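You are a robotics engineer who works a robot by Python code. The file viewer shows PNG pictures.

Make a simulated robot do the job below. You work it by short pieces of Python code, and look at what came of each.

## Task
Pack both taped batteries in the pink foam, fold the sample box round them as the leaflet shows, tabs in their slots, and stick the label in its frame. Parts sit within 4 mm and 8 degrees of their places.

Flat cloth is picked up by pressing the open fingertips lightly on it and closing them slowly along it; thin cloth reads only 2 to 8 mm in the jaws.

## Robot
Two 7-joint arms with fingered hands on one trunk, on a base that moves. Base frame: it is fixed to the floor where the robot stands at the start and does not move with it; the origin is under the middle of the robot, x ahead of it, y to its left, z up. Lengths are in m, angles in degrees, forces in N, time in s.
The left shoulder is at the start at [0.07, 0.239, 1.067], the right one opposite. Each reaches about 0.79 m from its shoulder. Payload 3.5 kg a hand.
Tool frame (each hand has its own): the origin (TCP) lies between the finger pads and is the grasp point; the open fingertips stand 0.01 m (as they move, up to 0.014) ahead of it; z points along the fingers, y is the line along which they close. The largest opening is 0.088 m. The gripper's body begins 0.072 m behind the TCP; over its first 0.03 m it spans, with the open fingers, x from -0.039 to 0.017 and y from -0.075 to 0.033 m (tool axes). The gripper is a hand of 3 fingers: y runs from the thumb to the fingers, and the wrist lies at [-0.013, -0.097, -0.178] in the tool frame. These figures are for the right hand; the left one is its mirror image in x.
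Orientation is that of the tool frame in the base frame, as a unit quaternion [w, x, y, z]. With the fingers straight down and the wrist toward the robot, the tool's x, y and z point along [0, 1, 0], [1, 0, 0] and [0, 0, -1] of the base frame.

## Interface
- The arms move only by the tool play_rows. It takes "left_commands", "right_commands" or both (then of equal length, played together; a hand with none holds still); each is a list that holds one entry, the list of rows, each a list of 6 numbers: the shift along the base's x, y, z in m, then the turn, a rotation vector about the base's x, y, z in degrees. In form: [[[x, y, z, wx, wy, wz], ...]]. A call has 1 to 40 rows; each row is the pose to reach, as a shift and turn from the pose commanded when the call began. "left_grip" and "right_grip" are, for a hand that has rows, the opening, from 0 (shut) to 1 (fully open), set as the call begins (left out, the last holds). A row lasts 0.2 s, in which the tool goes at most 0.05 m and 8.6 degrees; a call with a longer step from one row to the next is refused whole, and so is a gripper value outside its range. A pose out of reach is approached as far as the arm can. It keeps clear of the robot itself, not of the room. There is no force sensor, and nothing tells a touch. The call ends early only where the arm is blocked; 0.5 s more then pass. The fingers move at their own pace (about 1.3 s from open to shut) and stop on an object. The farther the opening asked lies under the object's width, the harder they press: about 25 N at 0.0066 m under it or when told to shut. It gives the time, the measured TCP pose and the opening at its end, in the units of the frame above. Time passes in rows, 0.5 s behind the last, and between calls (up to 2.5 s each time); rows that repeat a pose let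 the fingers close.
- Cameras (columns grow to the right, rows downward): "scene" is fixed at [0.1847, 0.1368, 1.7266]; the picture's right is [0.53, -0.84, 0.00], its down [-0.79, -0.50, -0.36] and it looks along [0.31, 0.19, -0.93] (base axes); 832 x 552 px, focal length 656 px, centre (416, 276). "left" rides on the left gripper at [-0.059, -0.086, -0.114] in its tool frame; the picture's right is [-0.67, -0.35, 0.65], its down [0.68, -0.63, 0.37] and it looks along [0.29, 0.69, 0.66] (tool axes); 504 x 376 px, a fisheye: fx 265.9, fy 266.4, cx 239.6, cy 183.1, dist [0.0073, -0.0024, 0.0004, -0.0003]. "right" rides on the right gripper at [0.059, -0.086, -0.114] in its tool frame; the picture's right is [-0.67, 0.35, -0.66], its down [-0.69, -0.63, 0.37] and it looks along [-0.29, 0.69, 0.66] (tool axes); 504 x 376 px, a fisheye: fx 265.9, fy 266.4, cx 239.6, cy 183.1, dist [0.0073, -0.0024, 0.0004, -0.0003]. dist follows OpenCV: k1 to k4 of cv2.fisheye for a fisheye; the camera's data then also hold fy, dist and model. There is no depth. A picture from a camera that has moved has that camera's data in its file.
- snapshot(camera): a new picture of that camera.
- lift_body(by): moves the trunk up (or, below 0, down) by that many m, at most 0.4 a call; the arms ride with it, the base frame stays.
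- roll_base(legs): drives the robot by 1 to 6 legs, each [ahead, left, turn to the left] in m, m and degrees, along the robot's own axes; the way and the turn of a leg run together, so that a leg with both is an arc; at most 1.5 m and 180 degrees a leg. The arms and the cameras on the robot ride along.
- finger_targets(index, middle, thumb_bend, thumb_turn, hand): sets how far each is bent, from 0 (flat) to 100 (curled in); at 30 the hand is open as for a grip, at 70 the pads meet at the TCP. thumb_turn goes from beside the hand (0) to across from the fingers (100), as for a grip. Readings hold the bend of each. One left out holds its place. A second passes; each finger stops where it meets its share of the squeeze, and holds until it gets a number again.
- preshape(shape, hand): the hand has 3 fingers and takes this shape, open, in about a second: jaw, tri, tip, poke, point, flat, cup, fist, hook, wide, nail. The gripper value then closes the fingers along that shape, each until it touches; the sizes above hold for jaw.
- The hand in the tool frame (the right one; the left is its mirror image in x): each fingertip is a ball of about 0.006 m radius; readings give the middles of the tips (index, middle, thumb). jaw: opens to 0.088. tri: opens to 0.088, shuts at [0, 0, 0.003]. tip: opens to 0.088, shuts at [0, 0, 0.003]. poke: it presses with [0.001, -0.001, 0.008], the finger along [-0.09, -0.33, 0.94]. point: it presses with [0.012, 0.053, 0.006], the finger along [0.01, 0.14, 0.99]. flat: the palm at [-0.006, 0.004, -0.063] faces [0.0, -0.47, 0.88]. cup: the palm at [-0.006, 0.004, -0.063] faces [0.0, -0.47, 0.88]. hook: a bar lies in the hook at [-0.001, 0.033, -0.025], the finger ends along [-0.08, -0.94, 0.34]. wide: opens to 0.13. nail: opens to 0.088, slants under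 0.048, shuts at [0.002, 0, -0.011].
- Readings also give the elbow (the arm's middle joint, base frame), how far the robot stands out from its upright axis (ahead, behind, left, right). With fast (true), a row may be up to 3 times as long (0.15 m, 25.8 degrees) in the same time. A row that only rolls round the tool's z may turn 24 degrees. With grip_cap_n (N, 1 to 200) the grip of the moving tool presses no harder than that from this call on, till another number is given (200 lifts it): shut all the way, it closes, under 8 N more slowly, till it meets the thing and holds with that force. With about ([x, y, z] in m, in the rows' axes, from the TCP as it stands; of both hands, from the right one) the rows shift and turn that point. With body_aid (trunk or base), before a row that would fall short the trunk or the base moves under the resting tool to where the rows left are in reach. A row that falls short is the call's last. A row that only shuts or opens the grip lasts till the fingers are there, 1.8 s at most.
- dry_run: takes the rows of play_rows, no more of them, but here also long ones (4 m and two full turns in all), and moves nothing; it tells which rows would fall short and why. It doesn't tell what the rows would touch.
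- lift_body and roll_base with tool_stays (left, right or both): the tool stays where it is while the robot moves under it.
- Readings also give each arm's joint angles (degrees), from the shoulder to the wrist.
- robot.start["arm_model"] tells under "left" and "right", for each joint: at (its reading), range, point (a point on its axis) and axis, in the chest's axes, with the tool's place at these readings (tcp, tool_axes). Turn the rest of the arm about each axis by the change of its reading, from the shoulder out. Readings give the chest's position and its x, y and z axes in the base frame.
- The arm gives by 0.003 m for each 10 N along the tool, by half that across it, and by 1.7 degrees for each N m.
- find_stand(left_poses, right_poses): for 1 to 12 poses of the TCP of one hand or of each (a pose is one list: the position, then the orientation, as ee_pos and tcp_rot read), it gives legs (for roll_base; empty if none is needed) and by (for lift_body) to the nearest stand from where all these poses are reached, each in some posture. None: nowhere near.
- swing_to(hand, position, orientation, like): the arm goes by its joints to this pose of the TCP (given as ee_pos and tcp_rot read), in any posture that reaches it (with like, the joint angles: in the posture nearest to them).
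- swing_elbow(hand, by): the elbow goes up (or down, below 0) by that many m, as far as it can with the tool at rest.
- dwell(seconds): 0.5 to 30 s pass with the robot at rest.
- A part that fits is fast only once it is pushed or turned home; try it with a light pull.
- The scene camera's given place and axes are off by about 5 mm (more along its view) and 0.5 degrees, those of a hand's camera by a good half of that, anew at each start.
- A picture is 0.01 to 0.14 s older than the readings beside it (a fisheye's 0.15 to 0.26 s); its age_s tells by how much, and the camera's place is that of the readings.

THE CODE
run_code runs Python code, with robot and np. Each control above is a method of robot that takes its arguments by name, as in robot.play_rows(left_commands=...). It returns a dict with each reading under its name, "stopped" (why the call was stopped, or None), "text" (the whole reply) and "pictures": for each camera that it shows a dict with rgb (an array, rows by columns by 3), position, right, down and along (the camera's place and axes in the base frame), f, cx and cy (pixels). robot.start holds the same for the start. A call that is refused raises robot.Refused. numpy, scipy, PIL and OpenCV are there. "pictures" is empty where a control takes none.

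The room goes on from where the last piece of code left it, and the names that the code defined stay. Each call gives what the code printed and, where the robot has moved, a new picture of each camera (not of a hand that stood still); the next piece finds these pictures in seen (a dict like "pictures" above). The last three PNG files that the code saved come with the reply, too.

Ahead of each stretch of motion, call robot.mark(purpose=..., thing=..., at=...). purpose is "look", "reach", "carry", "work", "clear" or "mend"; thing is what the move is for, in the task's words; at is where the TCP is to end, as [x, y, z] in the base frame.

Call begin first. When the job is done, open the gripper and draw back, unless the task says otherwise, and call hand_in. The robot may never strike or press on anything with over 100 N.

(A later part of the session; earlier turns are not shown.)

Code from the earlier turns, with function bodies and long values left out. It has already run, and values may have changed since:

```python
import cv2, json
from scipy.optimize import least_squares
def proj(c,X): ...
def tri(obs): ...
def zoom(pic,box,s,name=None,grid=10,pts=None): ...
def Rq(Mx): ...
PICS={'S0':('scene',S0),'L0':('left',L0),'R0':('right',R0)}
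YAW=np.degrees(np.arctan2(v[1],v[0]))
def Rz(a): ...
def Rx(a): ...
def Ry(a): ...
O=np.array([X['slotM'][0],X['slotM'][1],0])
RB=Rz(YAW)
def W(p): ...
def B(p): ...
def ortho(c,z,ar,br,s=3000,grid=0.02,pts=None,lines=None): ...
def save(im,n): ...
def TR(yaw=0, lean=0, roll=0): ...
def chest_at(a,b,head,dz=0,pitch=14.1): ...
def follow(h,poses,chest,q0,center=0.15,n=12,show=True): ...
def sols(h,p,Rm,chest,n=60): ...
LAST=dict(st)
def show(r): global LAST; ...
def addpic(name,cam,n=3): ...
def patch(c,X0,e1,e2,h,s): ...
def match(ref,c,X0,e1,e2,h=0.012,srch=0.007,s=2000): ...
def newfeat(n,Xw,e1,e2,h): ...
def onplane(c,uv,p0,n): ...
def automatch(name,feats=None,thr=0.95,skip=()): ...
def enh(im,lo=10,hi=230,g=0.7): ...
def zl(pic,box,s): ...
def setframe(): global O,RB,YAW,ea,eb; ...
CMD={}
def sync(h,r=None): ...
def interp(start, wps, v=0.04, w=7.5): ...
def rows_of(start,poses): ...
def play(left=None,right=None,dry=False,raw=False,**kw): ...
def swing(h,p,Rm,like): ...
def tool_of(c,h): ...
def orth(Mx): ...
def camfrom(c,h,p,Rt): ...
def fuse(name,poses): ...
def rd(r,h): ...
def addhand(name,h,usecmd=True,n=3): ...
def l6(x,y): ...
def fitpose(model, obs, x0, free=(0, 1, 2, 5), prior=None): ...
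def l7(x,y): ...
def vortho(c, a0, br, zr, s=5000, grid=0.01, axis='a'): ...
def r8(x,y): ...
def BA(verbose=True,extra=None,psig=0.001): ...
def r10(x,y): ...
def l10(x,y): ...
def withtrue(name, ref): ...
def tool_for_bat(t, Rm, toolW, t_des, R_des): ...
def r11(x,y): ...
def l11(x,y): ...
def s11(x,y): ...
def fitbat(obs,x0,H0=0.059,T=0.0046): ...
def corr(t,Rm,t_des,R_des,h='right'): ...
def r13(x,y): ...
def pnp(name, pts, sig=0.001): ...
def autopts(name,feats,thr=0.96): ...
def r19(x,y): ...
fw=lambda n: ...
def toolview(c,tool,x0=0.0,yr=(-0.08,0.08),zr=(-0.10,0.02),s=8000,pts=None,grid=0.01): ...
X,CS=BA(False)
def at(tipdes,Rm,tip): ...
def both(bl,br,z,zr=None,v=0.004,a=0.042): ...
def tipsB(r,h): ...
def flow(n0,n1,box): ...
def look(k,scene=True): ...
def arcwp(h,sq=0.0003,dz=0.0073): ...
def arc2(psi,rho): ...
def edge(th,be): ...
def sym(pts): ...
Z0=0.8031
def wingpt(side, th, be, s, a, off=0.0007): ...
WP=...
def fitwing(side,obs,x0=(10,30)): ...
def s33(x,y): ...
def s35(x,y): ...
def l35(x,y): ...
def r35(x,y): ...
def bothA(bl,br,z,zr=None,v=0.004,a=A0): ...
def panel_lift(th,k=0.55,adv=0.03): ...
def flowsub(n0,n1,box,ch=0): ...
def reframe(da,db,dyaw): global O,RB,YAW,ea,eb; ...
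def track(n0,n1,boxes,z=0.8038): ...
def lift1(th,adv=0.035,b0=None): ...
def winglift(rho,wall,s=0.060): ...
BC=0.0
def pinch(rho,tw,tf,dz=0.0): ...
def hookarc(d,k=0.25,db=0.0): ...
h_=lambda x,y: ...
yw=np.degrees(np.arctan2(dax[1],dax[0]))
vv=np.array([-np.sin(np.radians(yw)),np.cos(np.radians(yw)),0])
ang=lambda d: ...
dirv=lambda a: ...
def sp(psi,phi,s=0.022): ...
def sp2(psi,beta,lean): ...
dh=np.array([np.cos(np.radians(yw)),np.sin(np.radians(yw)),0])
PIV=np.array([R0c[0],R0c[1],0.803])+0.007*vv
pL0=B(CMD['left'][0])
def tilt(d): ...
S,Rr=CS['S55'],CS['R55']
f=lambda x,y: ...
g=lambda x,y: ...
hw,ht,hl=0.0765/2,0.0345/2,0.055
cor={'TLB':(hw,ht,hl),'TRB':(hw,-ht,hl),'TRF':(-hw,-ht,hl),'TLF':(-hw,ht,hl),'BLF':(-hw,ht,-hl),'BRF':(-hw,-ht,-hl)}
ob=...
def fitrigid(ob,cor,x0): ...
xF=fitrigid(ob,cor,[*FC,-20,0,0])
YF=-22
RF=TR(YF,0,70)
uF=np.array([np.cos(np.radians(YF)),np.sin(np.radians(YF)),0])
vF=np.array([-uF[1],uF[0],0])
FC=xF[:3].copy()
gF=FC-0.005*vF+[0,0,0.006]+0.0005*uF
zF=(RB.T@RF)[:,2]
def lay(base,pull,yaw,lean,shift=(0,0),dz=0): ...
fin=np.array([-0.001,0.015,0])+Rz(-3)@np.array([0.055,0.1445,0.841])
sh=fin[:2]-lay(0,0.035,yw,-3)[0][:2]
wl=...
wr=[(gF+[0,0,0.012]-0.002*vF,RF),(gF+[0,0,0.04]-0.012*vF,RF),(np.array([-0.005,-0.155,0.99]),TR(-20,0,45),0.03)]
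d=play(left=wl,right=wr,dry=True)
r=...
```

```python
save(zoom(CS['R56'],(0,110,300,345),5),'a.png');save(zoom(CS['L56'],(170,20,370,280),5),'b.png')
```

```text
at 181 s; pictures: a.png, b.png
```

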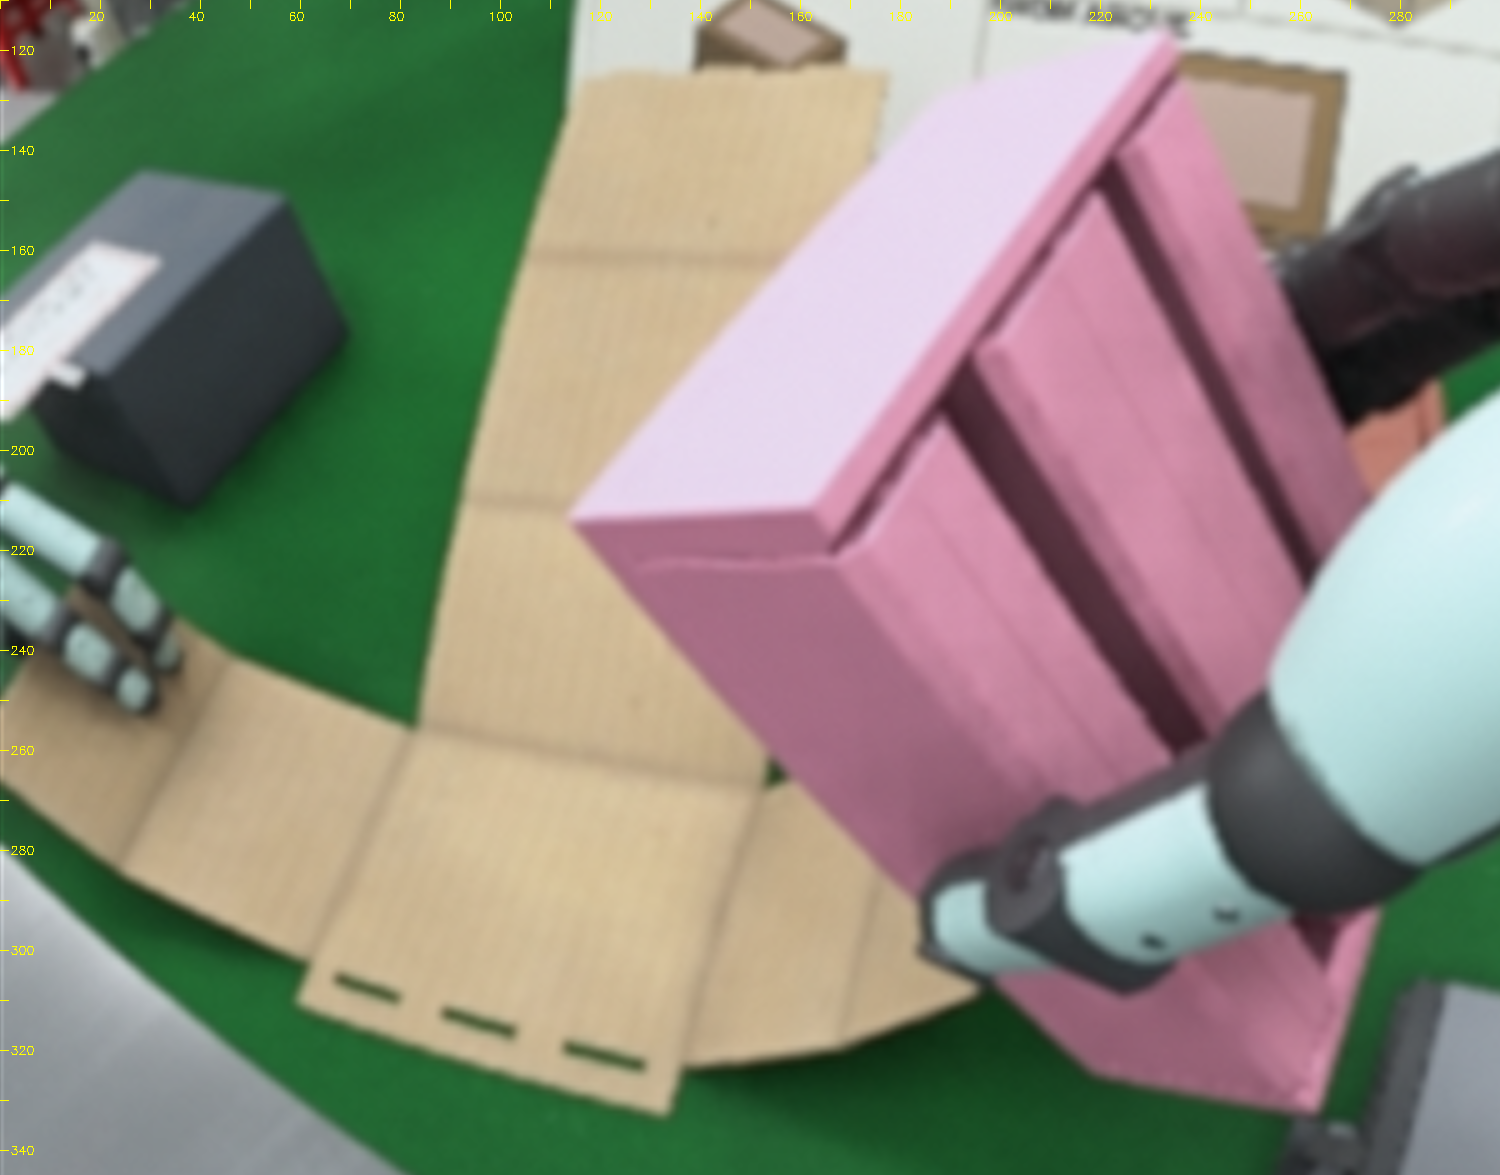

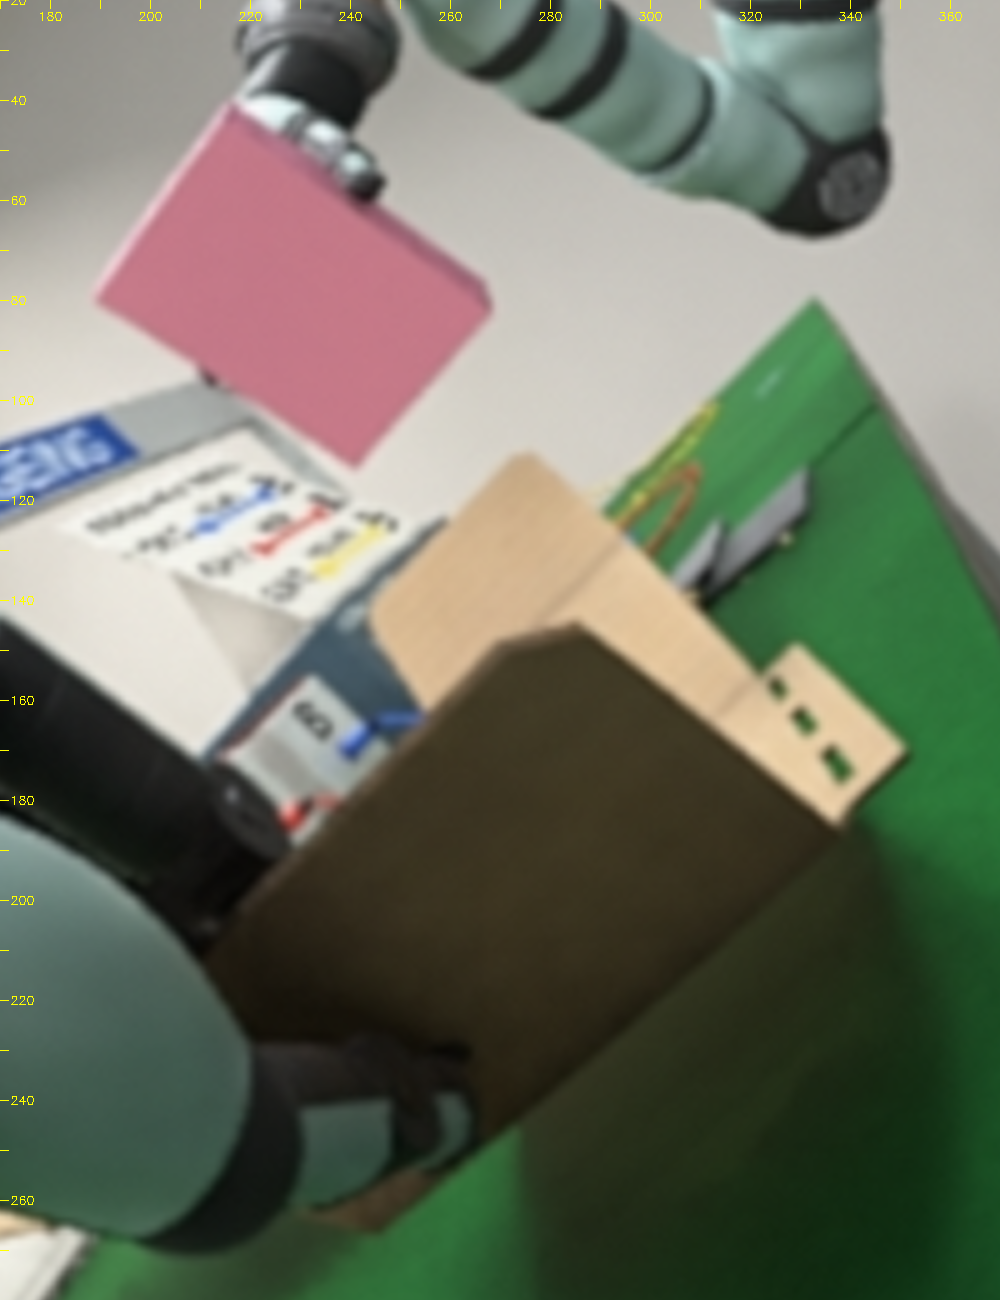

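```python
BN=['a','b','z','yaw','pitch','roll','wL','fL','wR','fR','back','lid','front']
HW=0.0593
def lp(x,s,b,off=0.0007):
    # point on the long panel, s from the back crease, base frame of the box (z=0 mid-board)
    t=np.radians(np.cumsum([x['back'],x['lid'],x['front']]));Ls=[0.074,0.085,0.08];q=np.array([0.084,0.]);rem=s
    for i in range(3):
        d=np.array([np.cos(t[i]),np.sin(t[i])])
        if rem<=Ls[i] or i==2: q=q+d*rem+off*np.array([-d[1],d[0]]);break
        q=q+d*Ls[i];rem-=Ls[i]
    return np.array([q[0],b,q[1]])
def bpt(x,n):
    if isinstance(n,tuple): p=lp(x,*n)
    elif n[0] in 'LR' and n[1:] in WP:
        sd=1 if n[0]=='L' else -1;p=wingpt(sd,x['w'+n[0]],x['f'+n[0]],*WP[n[1:]])-[0,BC,Z0]
    else: p=np.array({'lipL':(-0.0115,HW,7e-4),'lipR':(-0.0115,-HW,7e-4),'sL':(0,0.038,7e-4),'sM':(0,0,7e-4),'sR':(0,-0.038,7e-4),'hL':(0.083,HW,7e-4),'hR':(0.083,-HW,7e-4)}[n])
    return np.array([x['a'],x['b'],x['z']])+Rz(x['yaw'])@Ry(x['pitch'])@Rx(x['roll'])@p
X0=dict(a=0,b=0,z=0.8031,yaw=0,pitch=0,roll=0,wL=20,fL=20,wR=40,fR=0,back=25,lid=0,front=0)
def fitbox(ob,free,x0=None):
    x=dict(X0 if x0 is None else x0)
    def res(v):
        x.update(zip(free,v));return np.concatenate([proj(c,W(bpt(x,n)))-uv for c,n,uv in ob])
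    s=least_squares(res,[x[k] for k in free],x_scale=[0.001 if k in('a','b','z') else 1 for k in free],loss='soft_l1');x.update(zip(free,s.x))
    print({k:round(float(v),4 if k in('a','b','z') else 1) for k,v in x.items()},'rms',np.sqrt((s.fun**2).mean()).round(2),'max',np.abs(s.fun).max().round(1));return x
S,Rr,L=CS['S56'],CS['R56'],CS['L56']
f=lambda x,y:(310+x/3.2,130+y/3.2);g=lambda x,y:(x/5,110+y/5);h_=lambda x,y:(170+x/5,20+y/5)
ob=[(S,'lipL',f(285,752)),(S,'lipR',f(547,729)),(S,'sL',f(330,723)),(S,'sM',f(415,716)),(S,'sR',f(498,709)),(S,'hL',f(270,551)),(S,'hR',f(524,535)),
(S,(0.074,HW),f(259,396)),(S,(0.074,-HW),f(513,377)),(S,(0.159,HW),f(245,215)),(S,(0.159,-HW),f(500,196)),(S,(0.231,HW),f(233,58)),(S,(0.231,-HW),f(490,41)),
(S,'RcF',f(674,665)),(S,'RcB',f(649,493)),(S,'Re1F',f(770,629)),(S,'Re2F',f(775,613)),(S,'Re1B',f(740,461)),(S,'LcF',f(133,722)),(S,'LcB',f(128,551)),(S,'Le1F',f(50,700)),
(Rr,'lipL',g(297,1003)),(Rr,'lipR',g(669,1116)),(Rr,'sL',g(367,988)),(Rr,'sM',g(479,1023)),(Rr,'sR',g(604,1056)),(Rr,'hL',g(415,727)),(Rr,'hR',g(765,787)),(Rr,(0.074,HW),g(462,497)),(Rr,(0.159,HW),g(527,255)),(Rr,(0.231,HW),g(582,78)),(Rr,(0.231,-HW),g(888,72)),(Rr,'RcF',g(838,1050)),(Rr,'LcF',g(120,873)),(Rr,'LcB',g(232,655)),
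(L,'lipL',h_(908,752)),(L,'lipR',h_(795,641)),(L,'sL',h_(838,765)),(L,'sM',h_(803,720)),(L,'LcF',h_(843,830)),(L,'RcF',h_(620,533))]
xb=fitbox(ob,BN)
cor.update({'BLB':(hw,ht,-hl),'BRB':(hw,-ht,-hl)})
ob=[(S,'TLB',f(824,360)),(S,'TRB',f(919,356)),(S,'TRF',f(907,556)),(S,'TLF',f(809,553)),(S,'BRF',f(953,652)),
(Rr,'TRB',g(1168,27)),(Rr,'TLB',g(940,97)),(Rr,'TLF',g(568,520)),(Rr,'TRF',g(814,507)),(Rr,'BRF',g(1318,1114)),(Rr,'BLF',g(1092,1075)),
(L,'TLF',h_(231,100)),(L,'TLB',h_(94,299)),(L,'BLB',h_(355,469)),(L,'BLF',h_(494,310))]
xF2=fitrigid(ob,cor,[0,-0.15,0.99,-20,0,-25])
QF=Rz(xF2[3])@Ry(xF2[4])@Rx(xF2[5]);pT=B(CMD['right'][0]);RT=RB.T@CMD['right'][1]
foam_p=RT.T@(xF2[:3]-pT);foam_R=RT.T@QF;print(foam_p,np.round(foam_R,3))
```

```text
{'a': -0.007, 'b': 0.0251, 'z': 0.8024, 'yaw': -5.3, 'pitch': 0.5, 'roll': -0.7, 'wL': 18.2, 'fL': 34.4, 'wR': 39.6, 'fR': 6.2, 'back': 35.5, 'lid': -16.9, 'front': 7.3} rms 0.75 max 2.5
[ -0.0044  -0.1521   0.9844 -18.5237   0.3165 -23.5565] [-0.8  0.1 -0.4  0.3 -0.1 -0.  -0.6  0.9  0.1  1.1  0.6  0.1 -0.1 -0.6 -0.8  0.2  0.7  0.1  0.1 -0.1  0.3 -0.3 -1.7  2.3 -0.6 -0.7  0.2 -0.1  0.5
 -0.5]
[-0.0019 -0.0004  0.006 ] [[ 0.014  0.365  0.931]
 [ 1.    -0.026 -0.005]
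 [ 0.022  0.931 -0.366]]
at 181 s; pictures: none, as the robot has not moved
```

```python
reframe(xb['a'],xb['b'],xb['yaw']);print(O,YAW)
xb.update(a=0,b=0,yaw=0,z=0.8031,pitch=0,roll=0)
QT=np.array([[1,0,0],[0,0,1],[0,-1,0.]])
Rt=QT@foam_R.T;RPl=RB@Rt
pPl=np.array([0.0425,0,0.8211])-Rt@foam_p;print(pPl,np.round(Rt,3))
wr=[(np.array([0.025,-0.07,0.965]),TR(-5,0,5),0.035),(pPl+[0,0,0.06],RPl,0.035),(pPl+[0,0,0.012],RPl,0.02)]
d=play(right=wr+[(pPl,RPl)],dry=True)
if 'every row' in d['text']:
    robot.mark(purpose='carry',thing='pink foam',at=W(pPl).tolist())
    r=play(right=wr)
    print(r['right_bend'],r['right_fingertips'])
    look(57)
    save(zoom(CS['R57'],(60,80,380,376),4),'a.png');save(zoom(CS['L57'],(200,60,380,240),6),'b.png')
```

```text
[0.4052 0.2277 0.    ] 36.72381247438365
[0.0428 0.004  0.826 ] [[ 0.014  1.     0.022]
 [ 0.931 -0.005 -0.366]
 [-0.365  0.026 -0.931]]
14 rows every row is in reach
right fingertips at the last pose, as now bent (base frame): [[0.469, 0.283, 0.821], [0.477, 0.272, 0.827], [0.404, 0.229, 0.821]]
t 184.5 stopped None
left [0.056  0.1384 0.8418] y [ 0.028 -0.764  0.645] z [ 0.023 -0.645 -0.764] w 0.0001 q [32.9, 36.7, -7.2, 86.7, 141.1, -94.8, -45.4]
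right [0.0424 0.0034 0.8388] y [ 0.999 -0.002  0.032] z [ 0.029 -0.363 -0.931] w 0.0707 q [94.4, 17.4, -84.8, 96.9, 94.8, -133.1, 141.8]
   right meas-cmd mm [-0.4 -0.6  0.8] deg [ 0.15 -0.34  0.22]
[39.0, 38.0, 37.0, 99.0] [[0.0056, 0.0415, 0.003], [-0.009, 0.0412, 0.0034], [0.0007, -0.0424, 0.0034]]
L57 tool [0.0563 0.1378 0.8422] dev mm [[0.6, 0.0, 1.6], [-0.2, 0.6, -0.4], [-0.4, -0.7, -1.2]] [[-0.05, -0.06, -0.01], [-0.06, 0.03, -0.13], [0.11, 0.03, 0.15]]
R57 tool [0.0427 0.0032 0.8387] dev mm [[0.1, -1.0, 0.7], [-0.3, 0.2, 0.1], [0.2, 0.8, -0.7]] [[0.02, -0.2, 0.06], [0.07, -0.07, 0.08], [-0.09, 0.27, -0.14]]
at 185 s; pictures: scene, right, a.png, b.png
```

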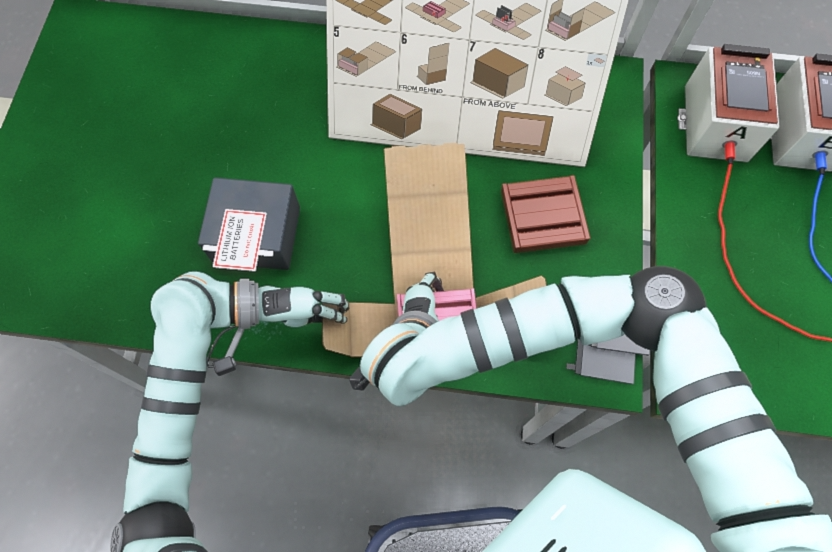

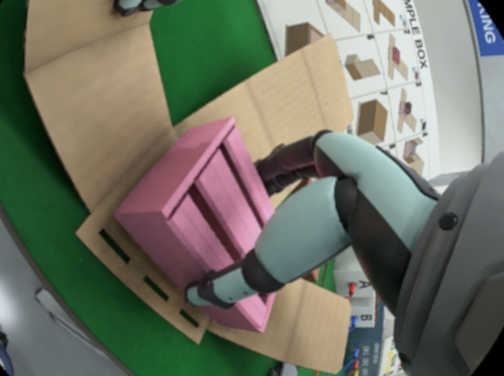

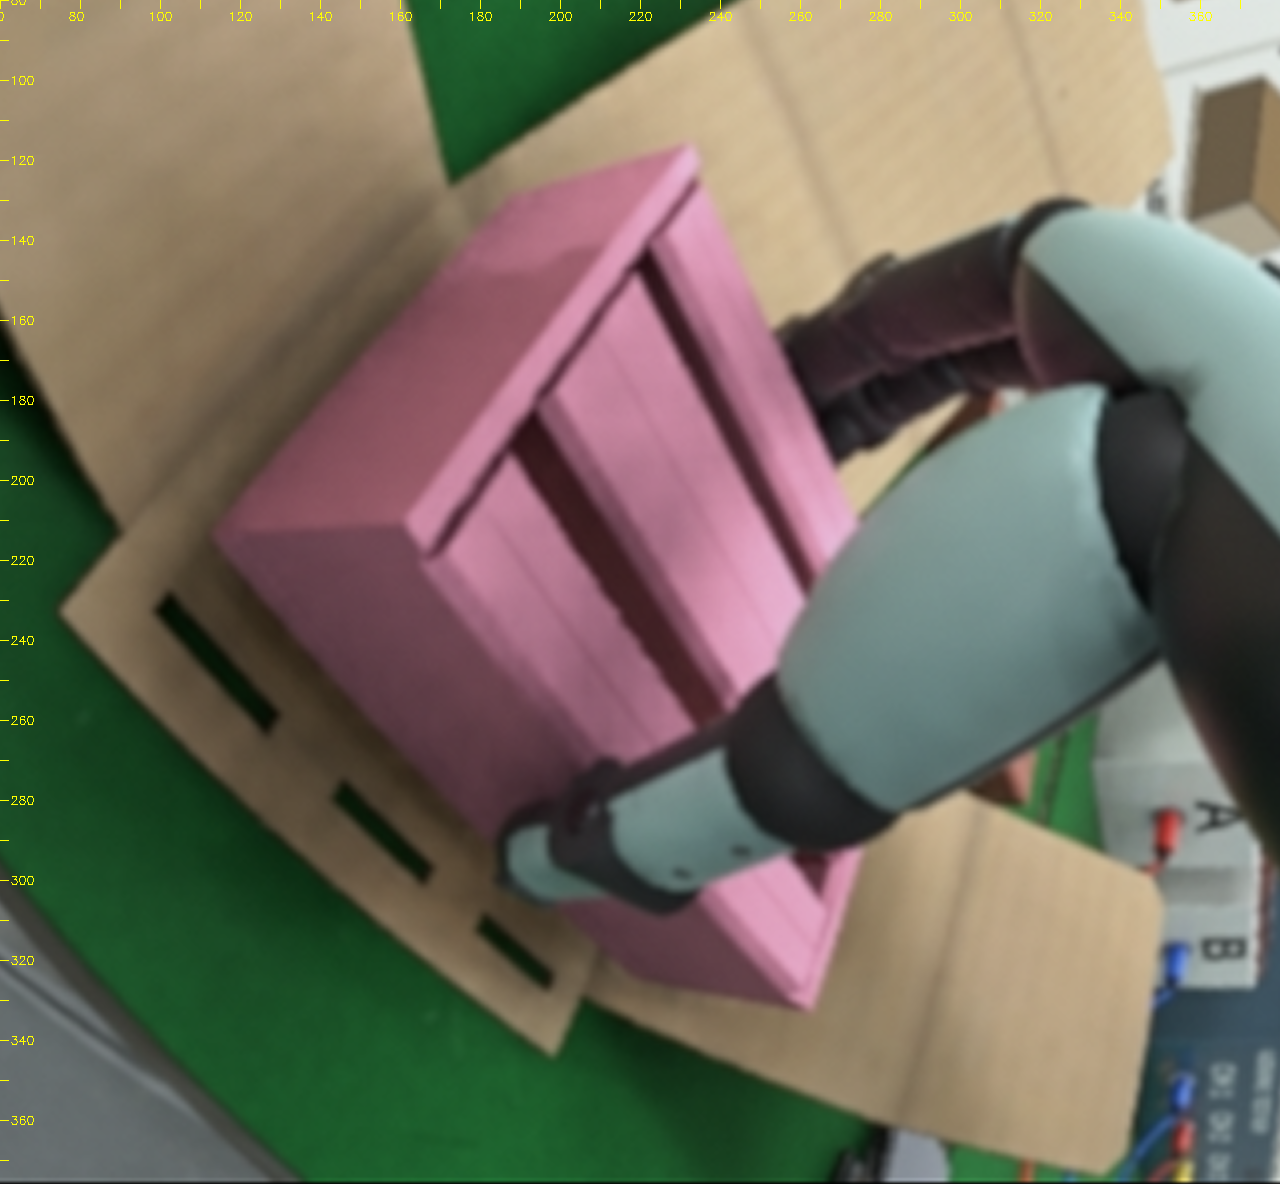

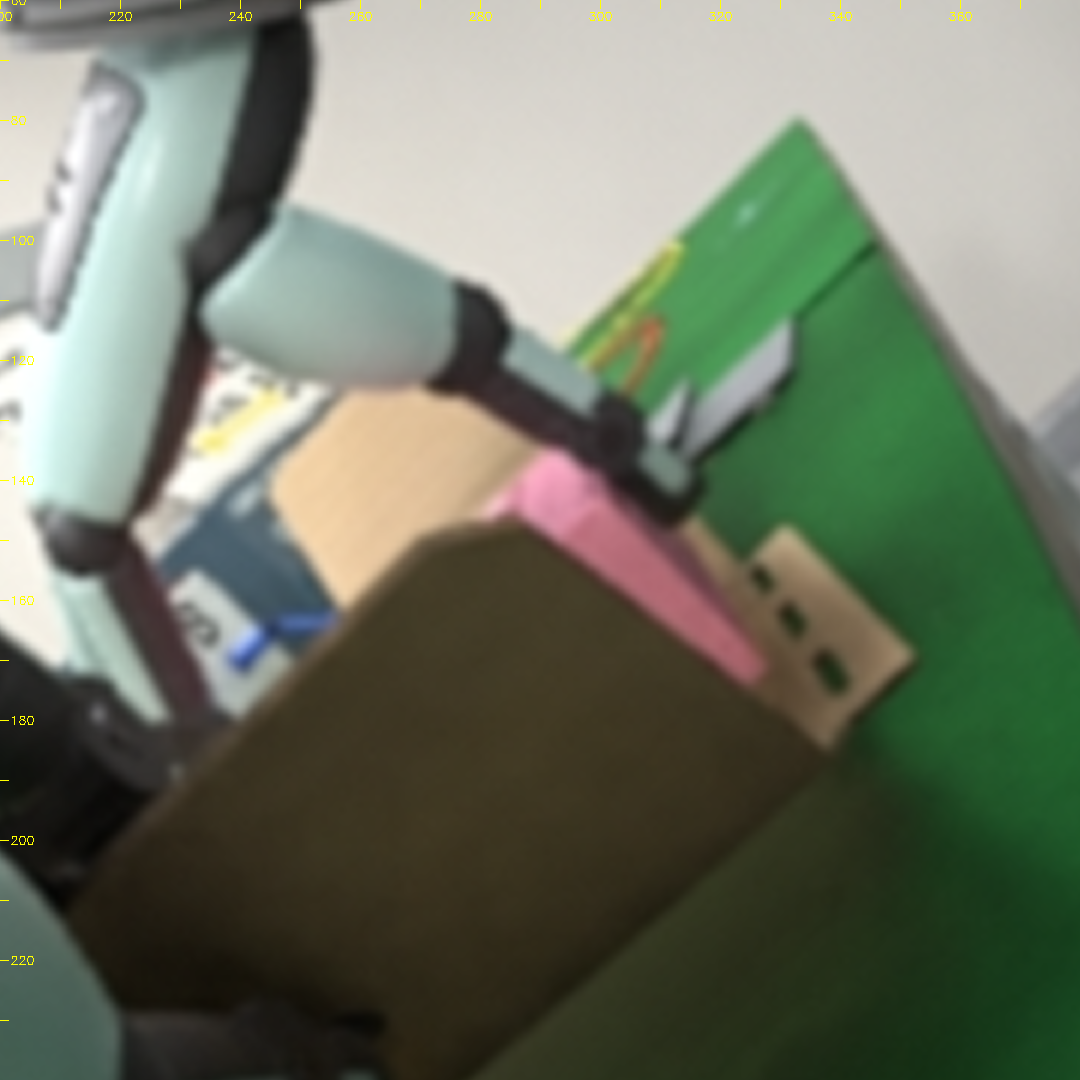

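```python
Rr,L=CS['R57'],CS['L57'];g=lambda x,y:(60+x/4,80+y/4);h_=lambda x,y:(200+x/6,60+y/6)
ob=[(Rr,'lipL',g(59,610)),(Rr,'lipR',g(554,1057)),(Rr,'sL',g(217,663)),(Rr,'sM',g(383,833)),(Rr,'sR',g(514,951)),(Rr,'hL',g(451,186)),
(L,'lipL',h_(915,654)),(L,'lipR',h_(788,523)),(L,'sL',h_(831,672)),(L,'sM',h_(793,619))]
x1=fitbox(ob,['a','b','yaw'],xb)
x2=fitbox(ob,['a','b','yaw','z','pitch','roll'],xb)
ob=[(Rr,'TRB',g(694,142)),(Rr,'TLB',g(514,197)),(Rr,'TLF',g(213,537)),(Rr,'TRF',g(406,521)),(Rr,'BRF',g(810,1010)),(Rr,'BLF',g(633,977)),(L,'TLF',h_(763,683))]
cor2={k:QT@np.array(v) for k,v in cor.items()}
xF3=fitrigid(ob,cor2,[0.0425,0,0.833,0,0,0])
```

```text
{'a': -0.0013, 'b': 0.0002, 'z': 0.8031, 'yaw': -0.2, 'pitch': 0.0, 'roll': 0.0, 'wL': 18.2, 'fL': 34.4, 'wR': 39.6, 'fR': 6.2, 'back': 35.5, 'lid': -16.9, 'front': 7.3} rms 0.81 max 1.9
{'a': -0.0007, 'b': -0.0007, 'z': 0.8017, 'yaw': -0.3, 'pitch': -0.3, 'roll': -0.1, 'wL': 18.2, 'fL': 34.4, 'wR': 39.6, 'fR': 6.2, 'back': 35.5, 'lid': -16.9, 'front': 7.3} rms 0.43 max 1.1
[ 0.0435 -0.001   0.8317 -0.1316 -0.8499 -0.833 ] [ 0.2  1.   0.2  0.4 -0.  -1.1 -0.2  0.   0.2 -0.5  0.3 -0.6  1.3 -1.3]
at 185 s; pictures: none, as the robot has not moved
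```

```python
pR=B(CMD['right'][0])
RPl2=RB@Rz(-0.15)@Ry(0.5)@Rx(0.7)@RB.T@RPl
pD=pR+[-0.0017,0.0003,-0.0128]
r=play(right=[(pR+[-0.0017,0.0003,-0.005],RPl2),(pD,RPl2,0.004)])
pL=B(CMD['left'][0]);zL=(RB.T@CMD['left'][1])[:,2]
robot.mark(purpose='clear',thing='left flap and pink foam',at=W(pL-0.06*zL).tolist())
r=play(left=[(pL,None),(pL,None),(pL-0.06*zL,None,0.02)],left_grip=0.45,grip_cap_n=25)
r=play(right=[(pD,RPl2)],right_grip=0.97)
print(r['right_bend'],r['right_fingertips'])
look(58)
save(zoom(CS['R58'],(60,80,380,376),4),'a.png')
```

```text
t 185.6 stopped None
left [0.0559 0.1384 0.8418] y [ 0.028 -0.764  0.645] z [ 0.023 -0.645 -0.764] w 0.0001 q [32.9, 36.7, -7.2, 86.7, 141.1, -94.8, -45.5]
right [0.0411 0.0032 0.8256] y [ 1.    -0.005  0.023] z [ 0.02  -0.355 -0.935] w 0.07 q [92.8, 16.9, -85.1, 96.2, 92.5, -131.6, 141.0]
   right meas-cmd mm [-0.  -1.1  0.4] deg [-0.03 -0.35  0.18]
t 188.4 stopped None
left [0.0543 0.1776 0.8874] y [ 0.028 -0.764  0.645] z [ 0.023 -0.645 -0.764] w 0.0393 q [34.1, 43.9, -4.5, 88.4, 148.9, -97.8, -40.8]
right [0.0412 0.0033 0.8256] y [ 1.    -0.005  0.023] z [ 0.02  -0.355 -0.935] w 0.0697 q [92.8, 17.0, -85.1, 96.3, 92.5, -131.6, 141.0]
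   left meas-cmd mm [0.  2.  0.4] deg [-0.17  0.   -0.28]
t 189.8 stopped None
left [0.0544 0.1777 0.8873] y [ 0.028 -0.764  0.645] z [ 0.023 -0.645 -0.764] w 0.0393 q [34.1, 43.8, -4.5, 88.4, 148.9, -97.8, -40.8]
right [0.0412 0.0033 0.8253] y [ 1.    -0.005  0.021] z [ 0.018 -0.355 -0.935] w 0.0856 q [92.7, 17.0, -85.1, 96.3, 92.5, -131.6, 140.9]
   right meas-cmd mm [ 0.1 -1.   0.1] deg [-0.08 -0.25  0.16]
[31.0, 32.0, 30.0, 97.0] [[0.0056, 0.048, 0.0032], [-0.0091, 0.0484, 0.0031], [-0.0003, -0.0498, 0.0007]]
L58 tool [0.0545 0.1765 0.888 ] dev mm [[0.3, -0.2, 1.7], [-0.1, 1.1, -0.7], [-0.2, -0.9, -1.0]] [[-0.02, -0.06, -0.08], [-0.07, 0.03, -0.1], [0.1, 0.03, 0.18]]
R58 tool [0.0414 0.0041 0.8252] dev mm [[0.4, 0.7, -0.2], [-0.2, -0.8, 0.1], [-0.3, 0.2, 0.1]] [[-0.02, -0.25, 0.17], [-0.03, -0.0, -0.01], [0.05, 0.25, -0.17]]
at 190 s; pictures: scene, right, left, a.png
```

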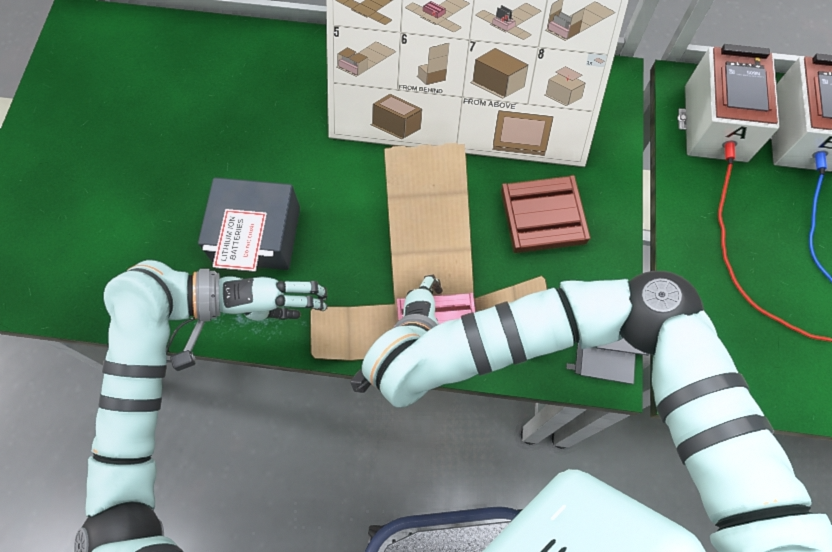

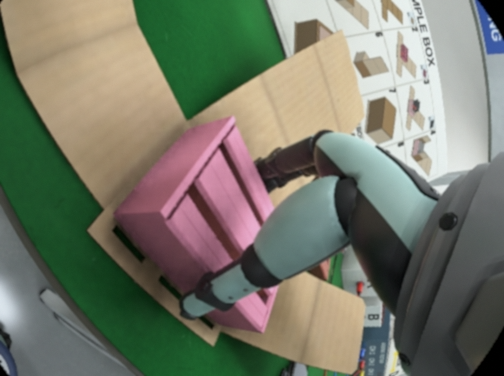

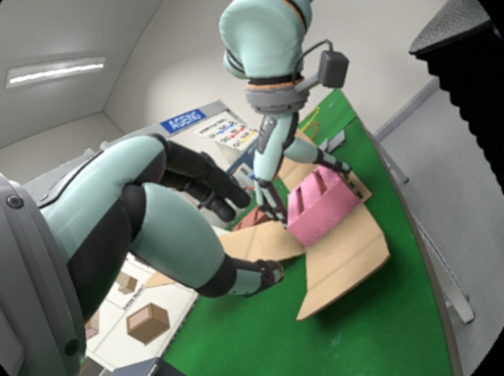

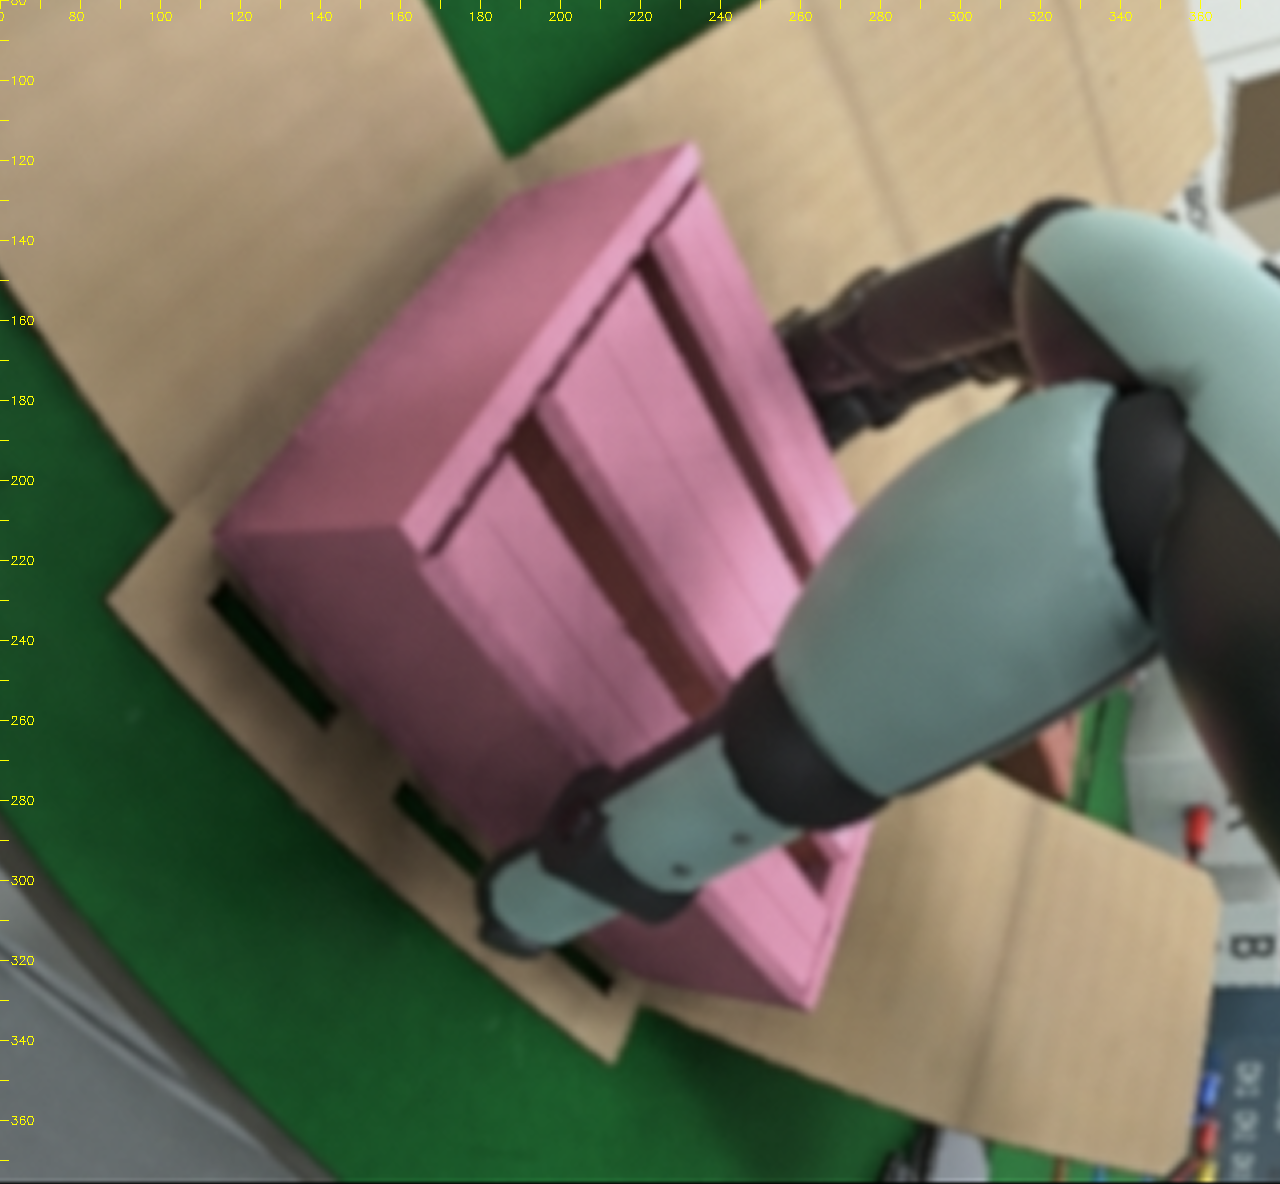

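```python
Rr=CS['R58'];g=lambda x,y:(60+x/4,80+y/4)
ob=[(Rr,'lipL',g(106,599)),(Rr,'lipR',g(613,1066)),(Rr,'sL',g(273,654)),(Rr,'hL',g(510,158))]
x1=fitbox(ob,['a','b','yaw'],xb)
ob=[(Rr,'TRB',g(694,141)),(Rr,'TLB',g(514,197)),(Rr,'TLF',g(213,539)),(Rr,'TRF',g(401,524)),(Rr,'BRF',g(810,1010)),(Rr,'BLF',g(633,977))]
s=least_squares(lambda x:np.concatenate([proj(c,W(np.array([x[0],x[1],0.8211])+Rz(x[2])@cor2[n]))-uv for c,n,uv in ob]),[0.04,0,0]);print(s.x,np.round(s.fun,1))
a=zoom(CS['R51'],(55,50,205,200),6);b=zoom(CS['S51'],(555,295,665,395),9)
save(np.hstack([enh(a,0,255,0.8),b]),'a.png')
save(enh(zoom(CS['R56'],(220,295,370,376),8),0,255,0.8),'b.png')
print(flowsub('S51','S56',(580,358,638,388)))
```

```text
{'a': -0.0017, 'b': 0.0025, 'z': 0.8031, 'yaw': -0.3, 'pitch': 0.0, 'roll': 0.0, 'wL': 18.2, 'fL': 34.4, 'wR': 39.6, 'fR': 6.2, 'back': 35.5, 'lid': -16.9, 'front': 7.3} rms 0.75 max 1.5
[0.0398 0.0021 0.151 ] [ 1.5 -1.5 -0.1 -1.7 -2.1 -0.5  1.3  0.5  2.7  1.8  1.5  1.6]
(np.float32(-0.24700928), np.float32(0.42288208), 0.9908040722612677)
at 190 s; pictures: a.png, b.png
```

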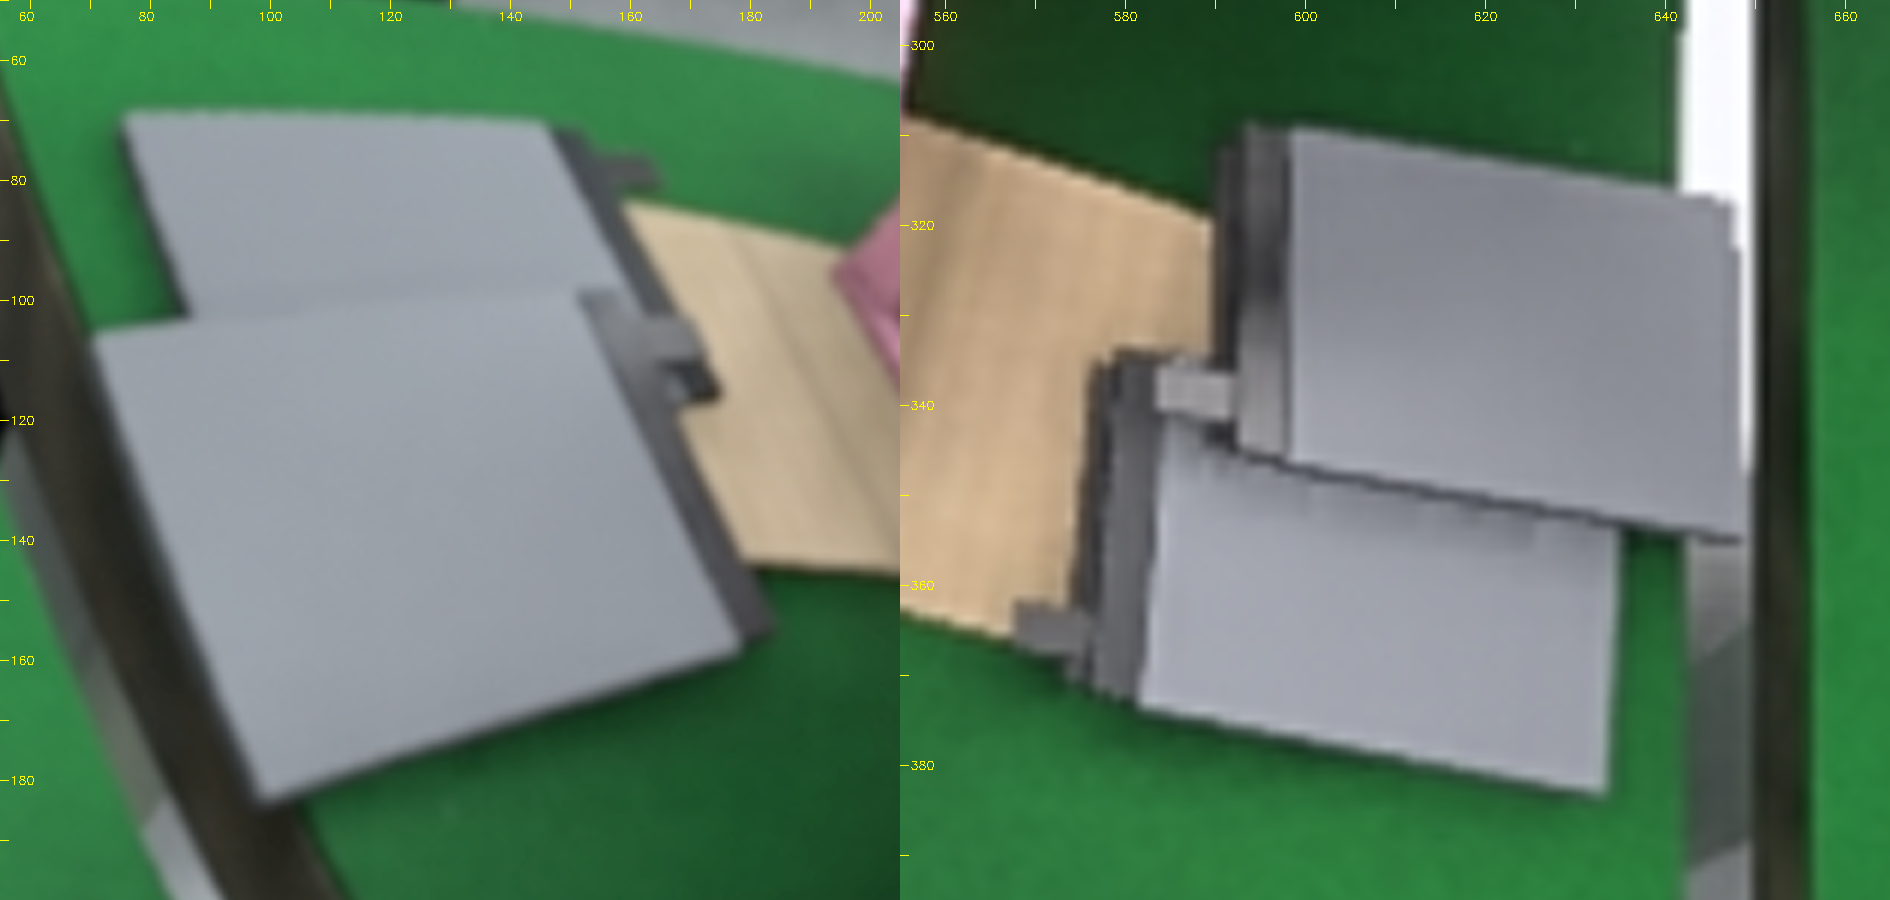

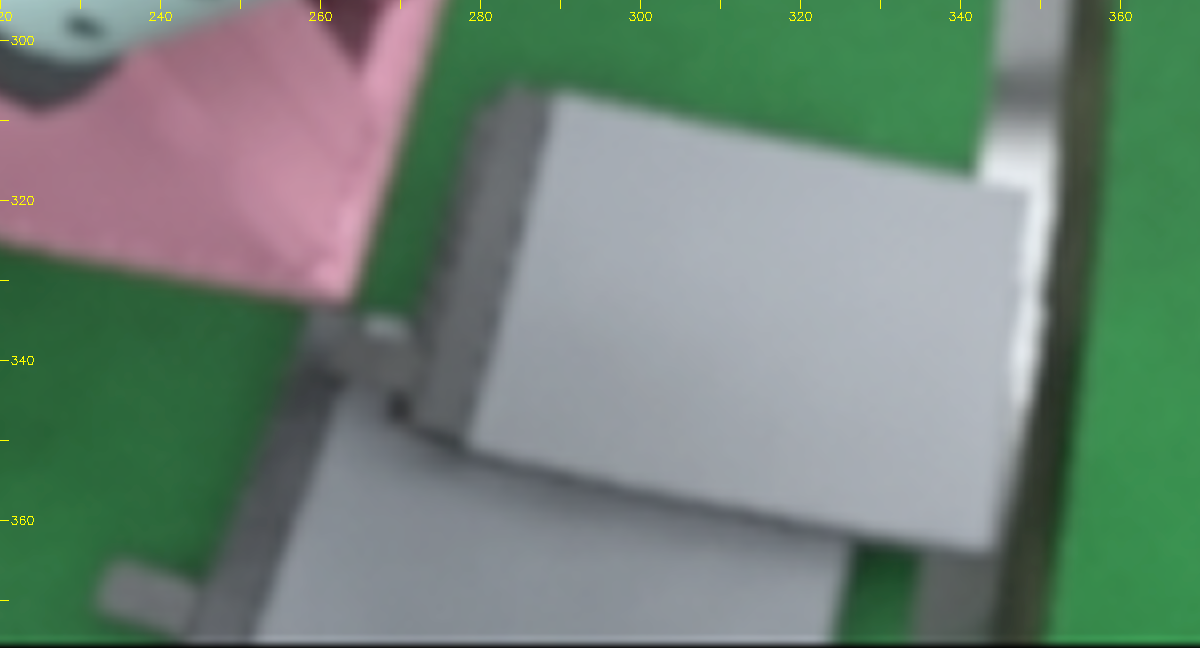

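```python
g=lambda x,y:(55+x/6,50+y/6);f=lambda x,y:(555+(x-900)/9,295+y/9);k_=lambda x,y:(220+x/8,295+y/8)
S,R1,R2=CS['S51'],CS['R51'],CS['R56']
o2={'TN':[(R1,g(259,804)),(S,f(1732,203)),(R2,k_(1028,191))],'BN':[(R1,g(92,335)),(S,f(1745,538)),(R2,k_(995,551))],
'TT':[(R1,g(742,646)),(S,f(1292,127)),(R2,k_(557,92))],'BT':[(R1,g(577,291)),(S,f(1290,459)),(R2,k_(470,448))],
'1BN':[(R1,g(122,113)),(S,f(1607,793))],'1BT':[(R1,g(546,121)),(S,f(1139,707))]}
Gb={}
for k,o in o2.items():
    Xp,res=tri(o);Gb[k]=B(Xp);print(k,np.round(Gb[k],4),res)
print('w',np.linalg.norm(Gb['TN']-Gb['BN']),np.linalg.norm(Gb['TT']-Gb['BT']),'l',np.linalg.norm(Gb['TN']-Gb['TT']),np.linalg.norm(Gb['BN']-Gb['BT']),np.linalg.norm(Gb['1BN']-Gb['1BT']))
save(ortho(CS['S56'],0.807,(-0.14,0.10),(-0.36,-0.12),s=4500,grid=0.01),'a.png')
# how the hand camera saw a battery when it was held at the start
print([ (k,PICS[k][1] if len(PICS[k])>1 and not isinstance(PICS[k][1],dict) else '') for k in list(PICS)[:0]])
```

```text
TN [ 0.0303 -0.3134  0.8032] [array([0., 0.]), array([ 0.3, -0.1]), array([-0.3,  0.1])]
BN [-0.0274 -0.3012  0.8108] [array([-0.2, -0.1]), array([ 0.4, -0. ]), array([-0.6, -0.1])]
TT [ 0.0462 -0.24    0.8101] [array([-0.6, -0.4]), array([-0.5,  0.5]), array([ 0.5, -1. ])]
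BT [-0.0107 -0.2278  0.8163] [array([-0.7, -0.6]), array([-0.4,  0.4]), array([ 0.4, -1.1])]
1BN [-0.0653 -0.2721  0.8059] [array([-0., -0.]), array([-0., -0.])]
1BT [-0.0466 -0.1988  0.8114] [array([-0.3, -0.2]), array([-0.2, -0.2])]
w 0.059469597411962484 0.058452693839810804 l 0.07543998820467203 0.07542584255333841 0.07582885602641938
[]
at 190 s; pictures: a.png
```

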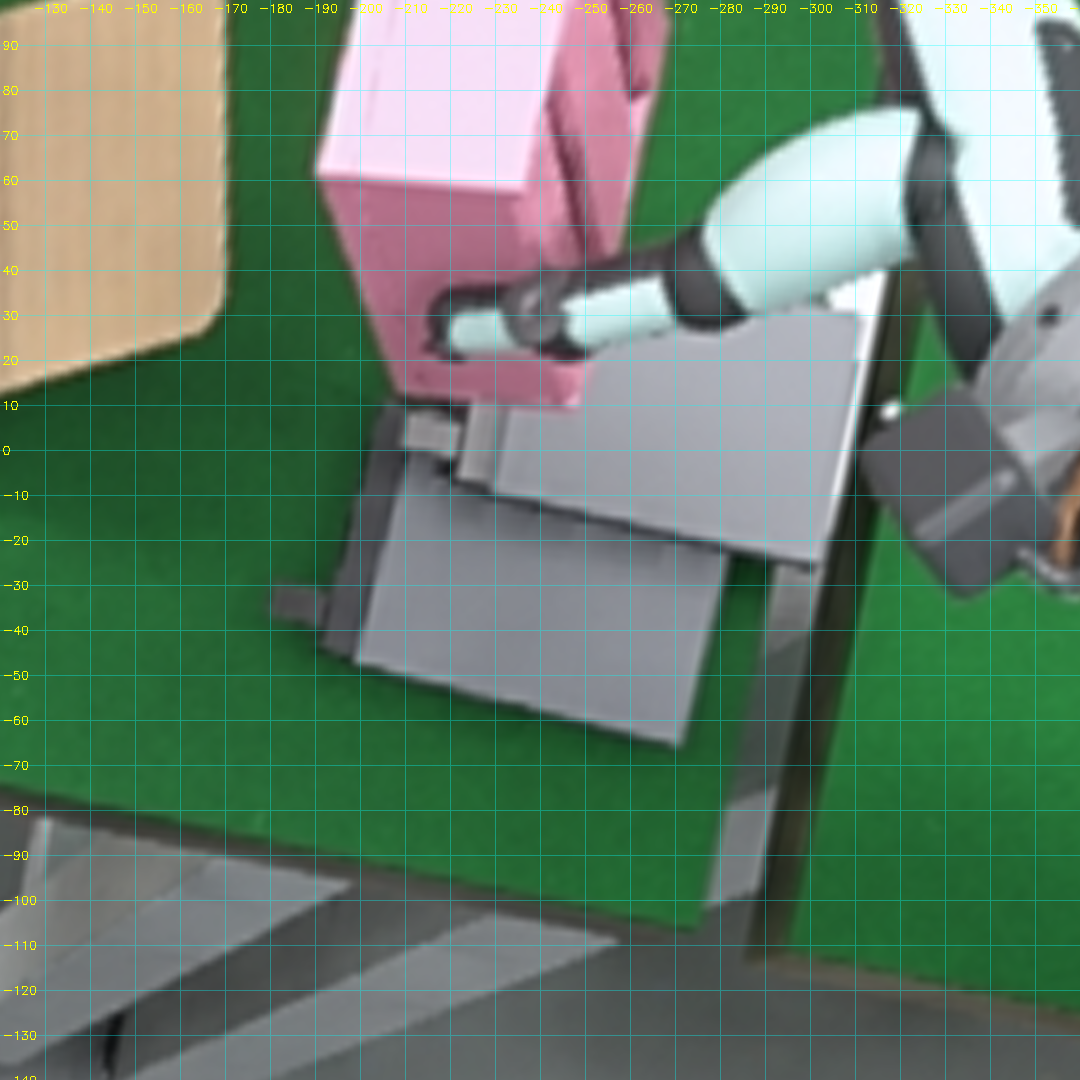

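```python
ks=[k for k in ['L11','L12','L13','L14','L15','L16','L19','L20','L21','L22','L23','L24','L25','L26','L27','R12','R13','R14','R16','R17','R18','R19','R20','R21'] if k in CS]
ims=[]
for k in ks:
    im=cv2.resize(CS[k]['rgb'],(378,282)).copy();cv2.putText(im,k,(5,25),0,0.8,(255,255,0),2);ims.append(im)
while len(ims)%5: ims.append(np.zeros_like(ims[0]))
save(np.vstack([np.hstack(ims[i:i+5]) for i in range(0,len(ims),5)]),'a.png')
print(PICS['L14'][0] if isinstance(PICS['L14'][0],str) else [type(x) for x in PICS['L14']])
```

```text
left
at 190 s; pictures: a.png
```

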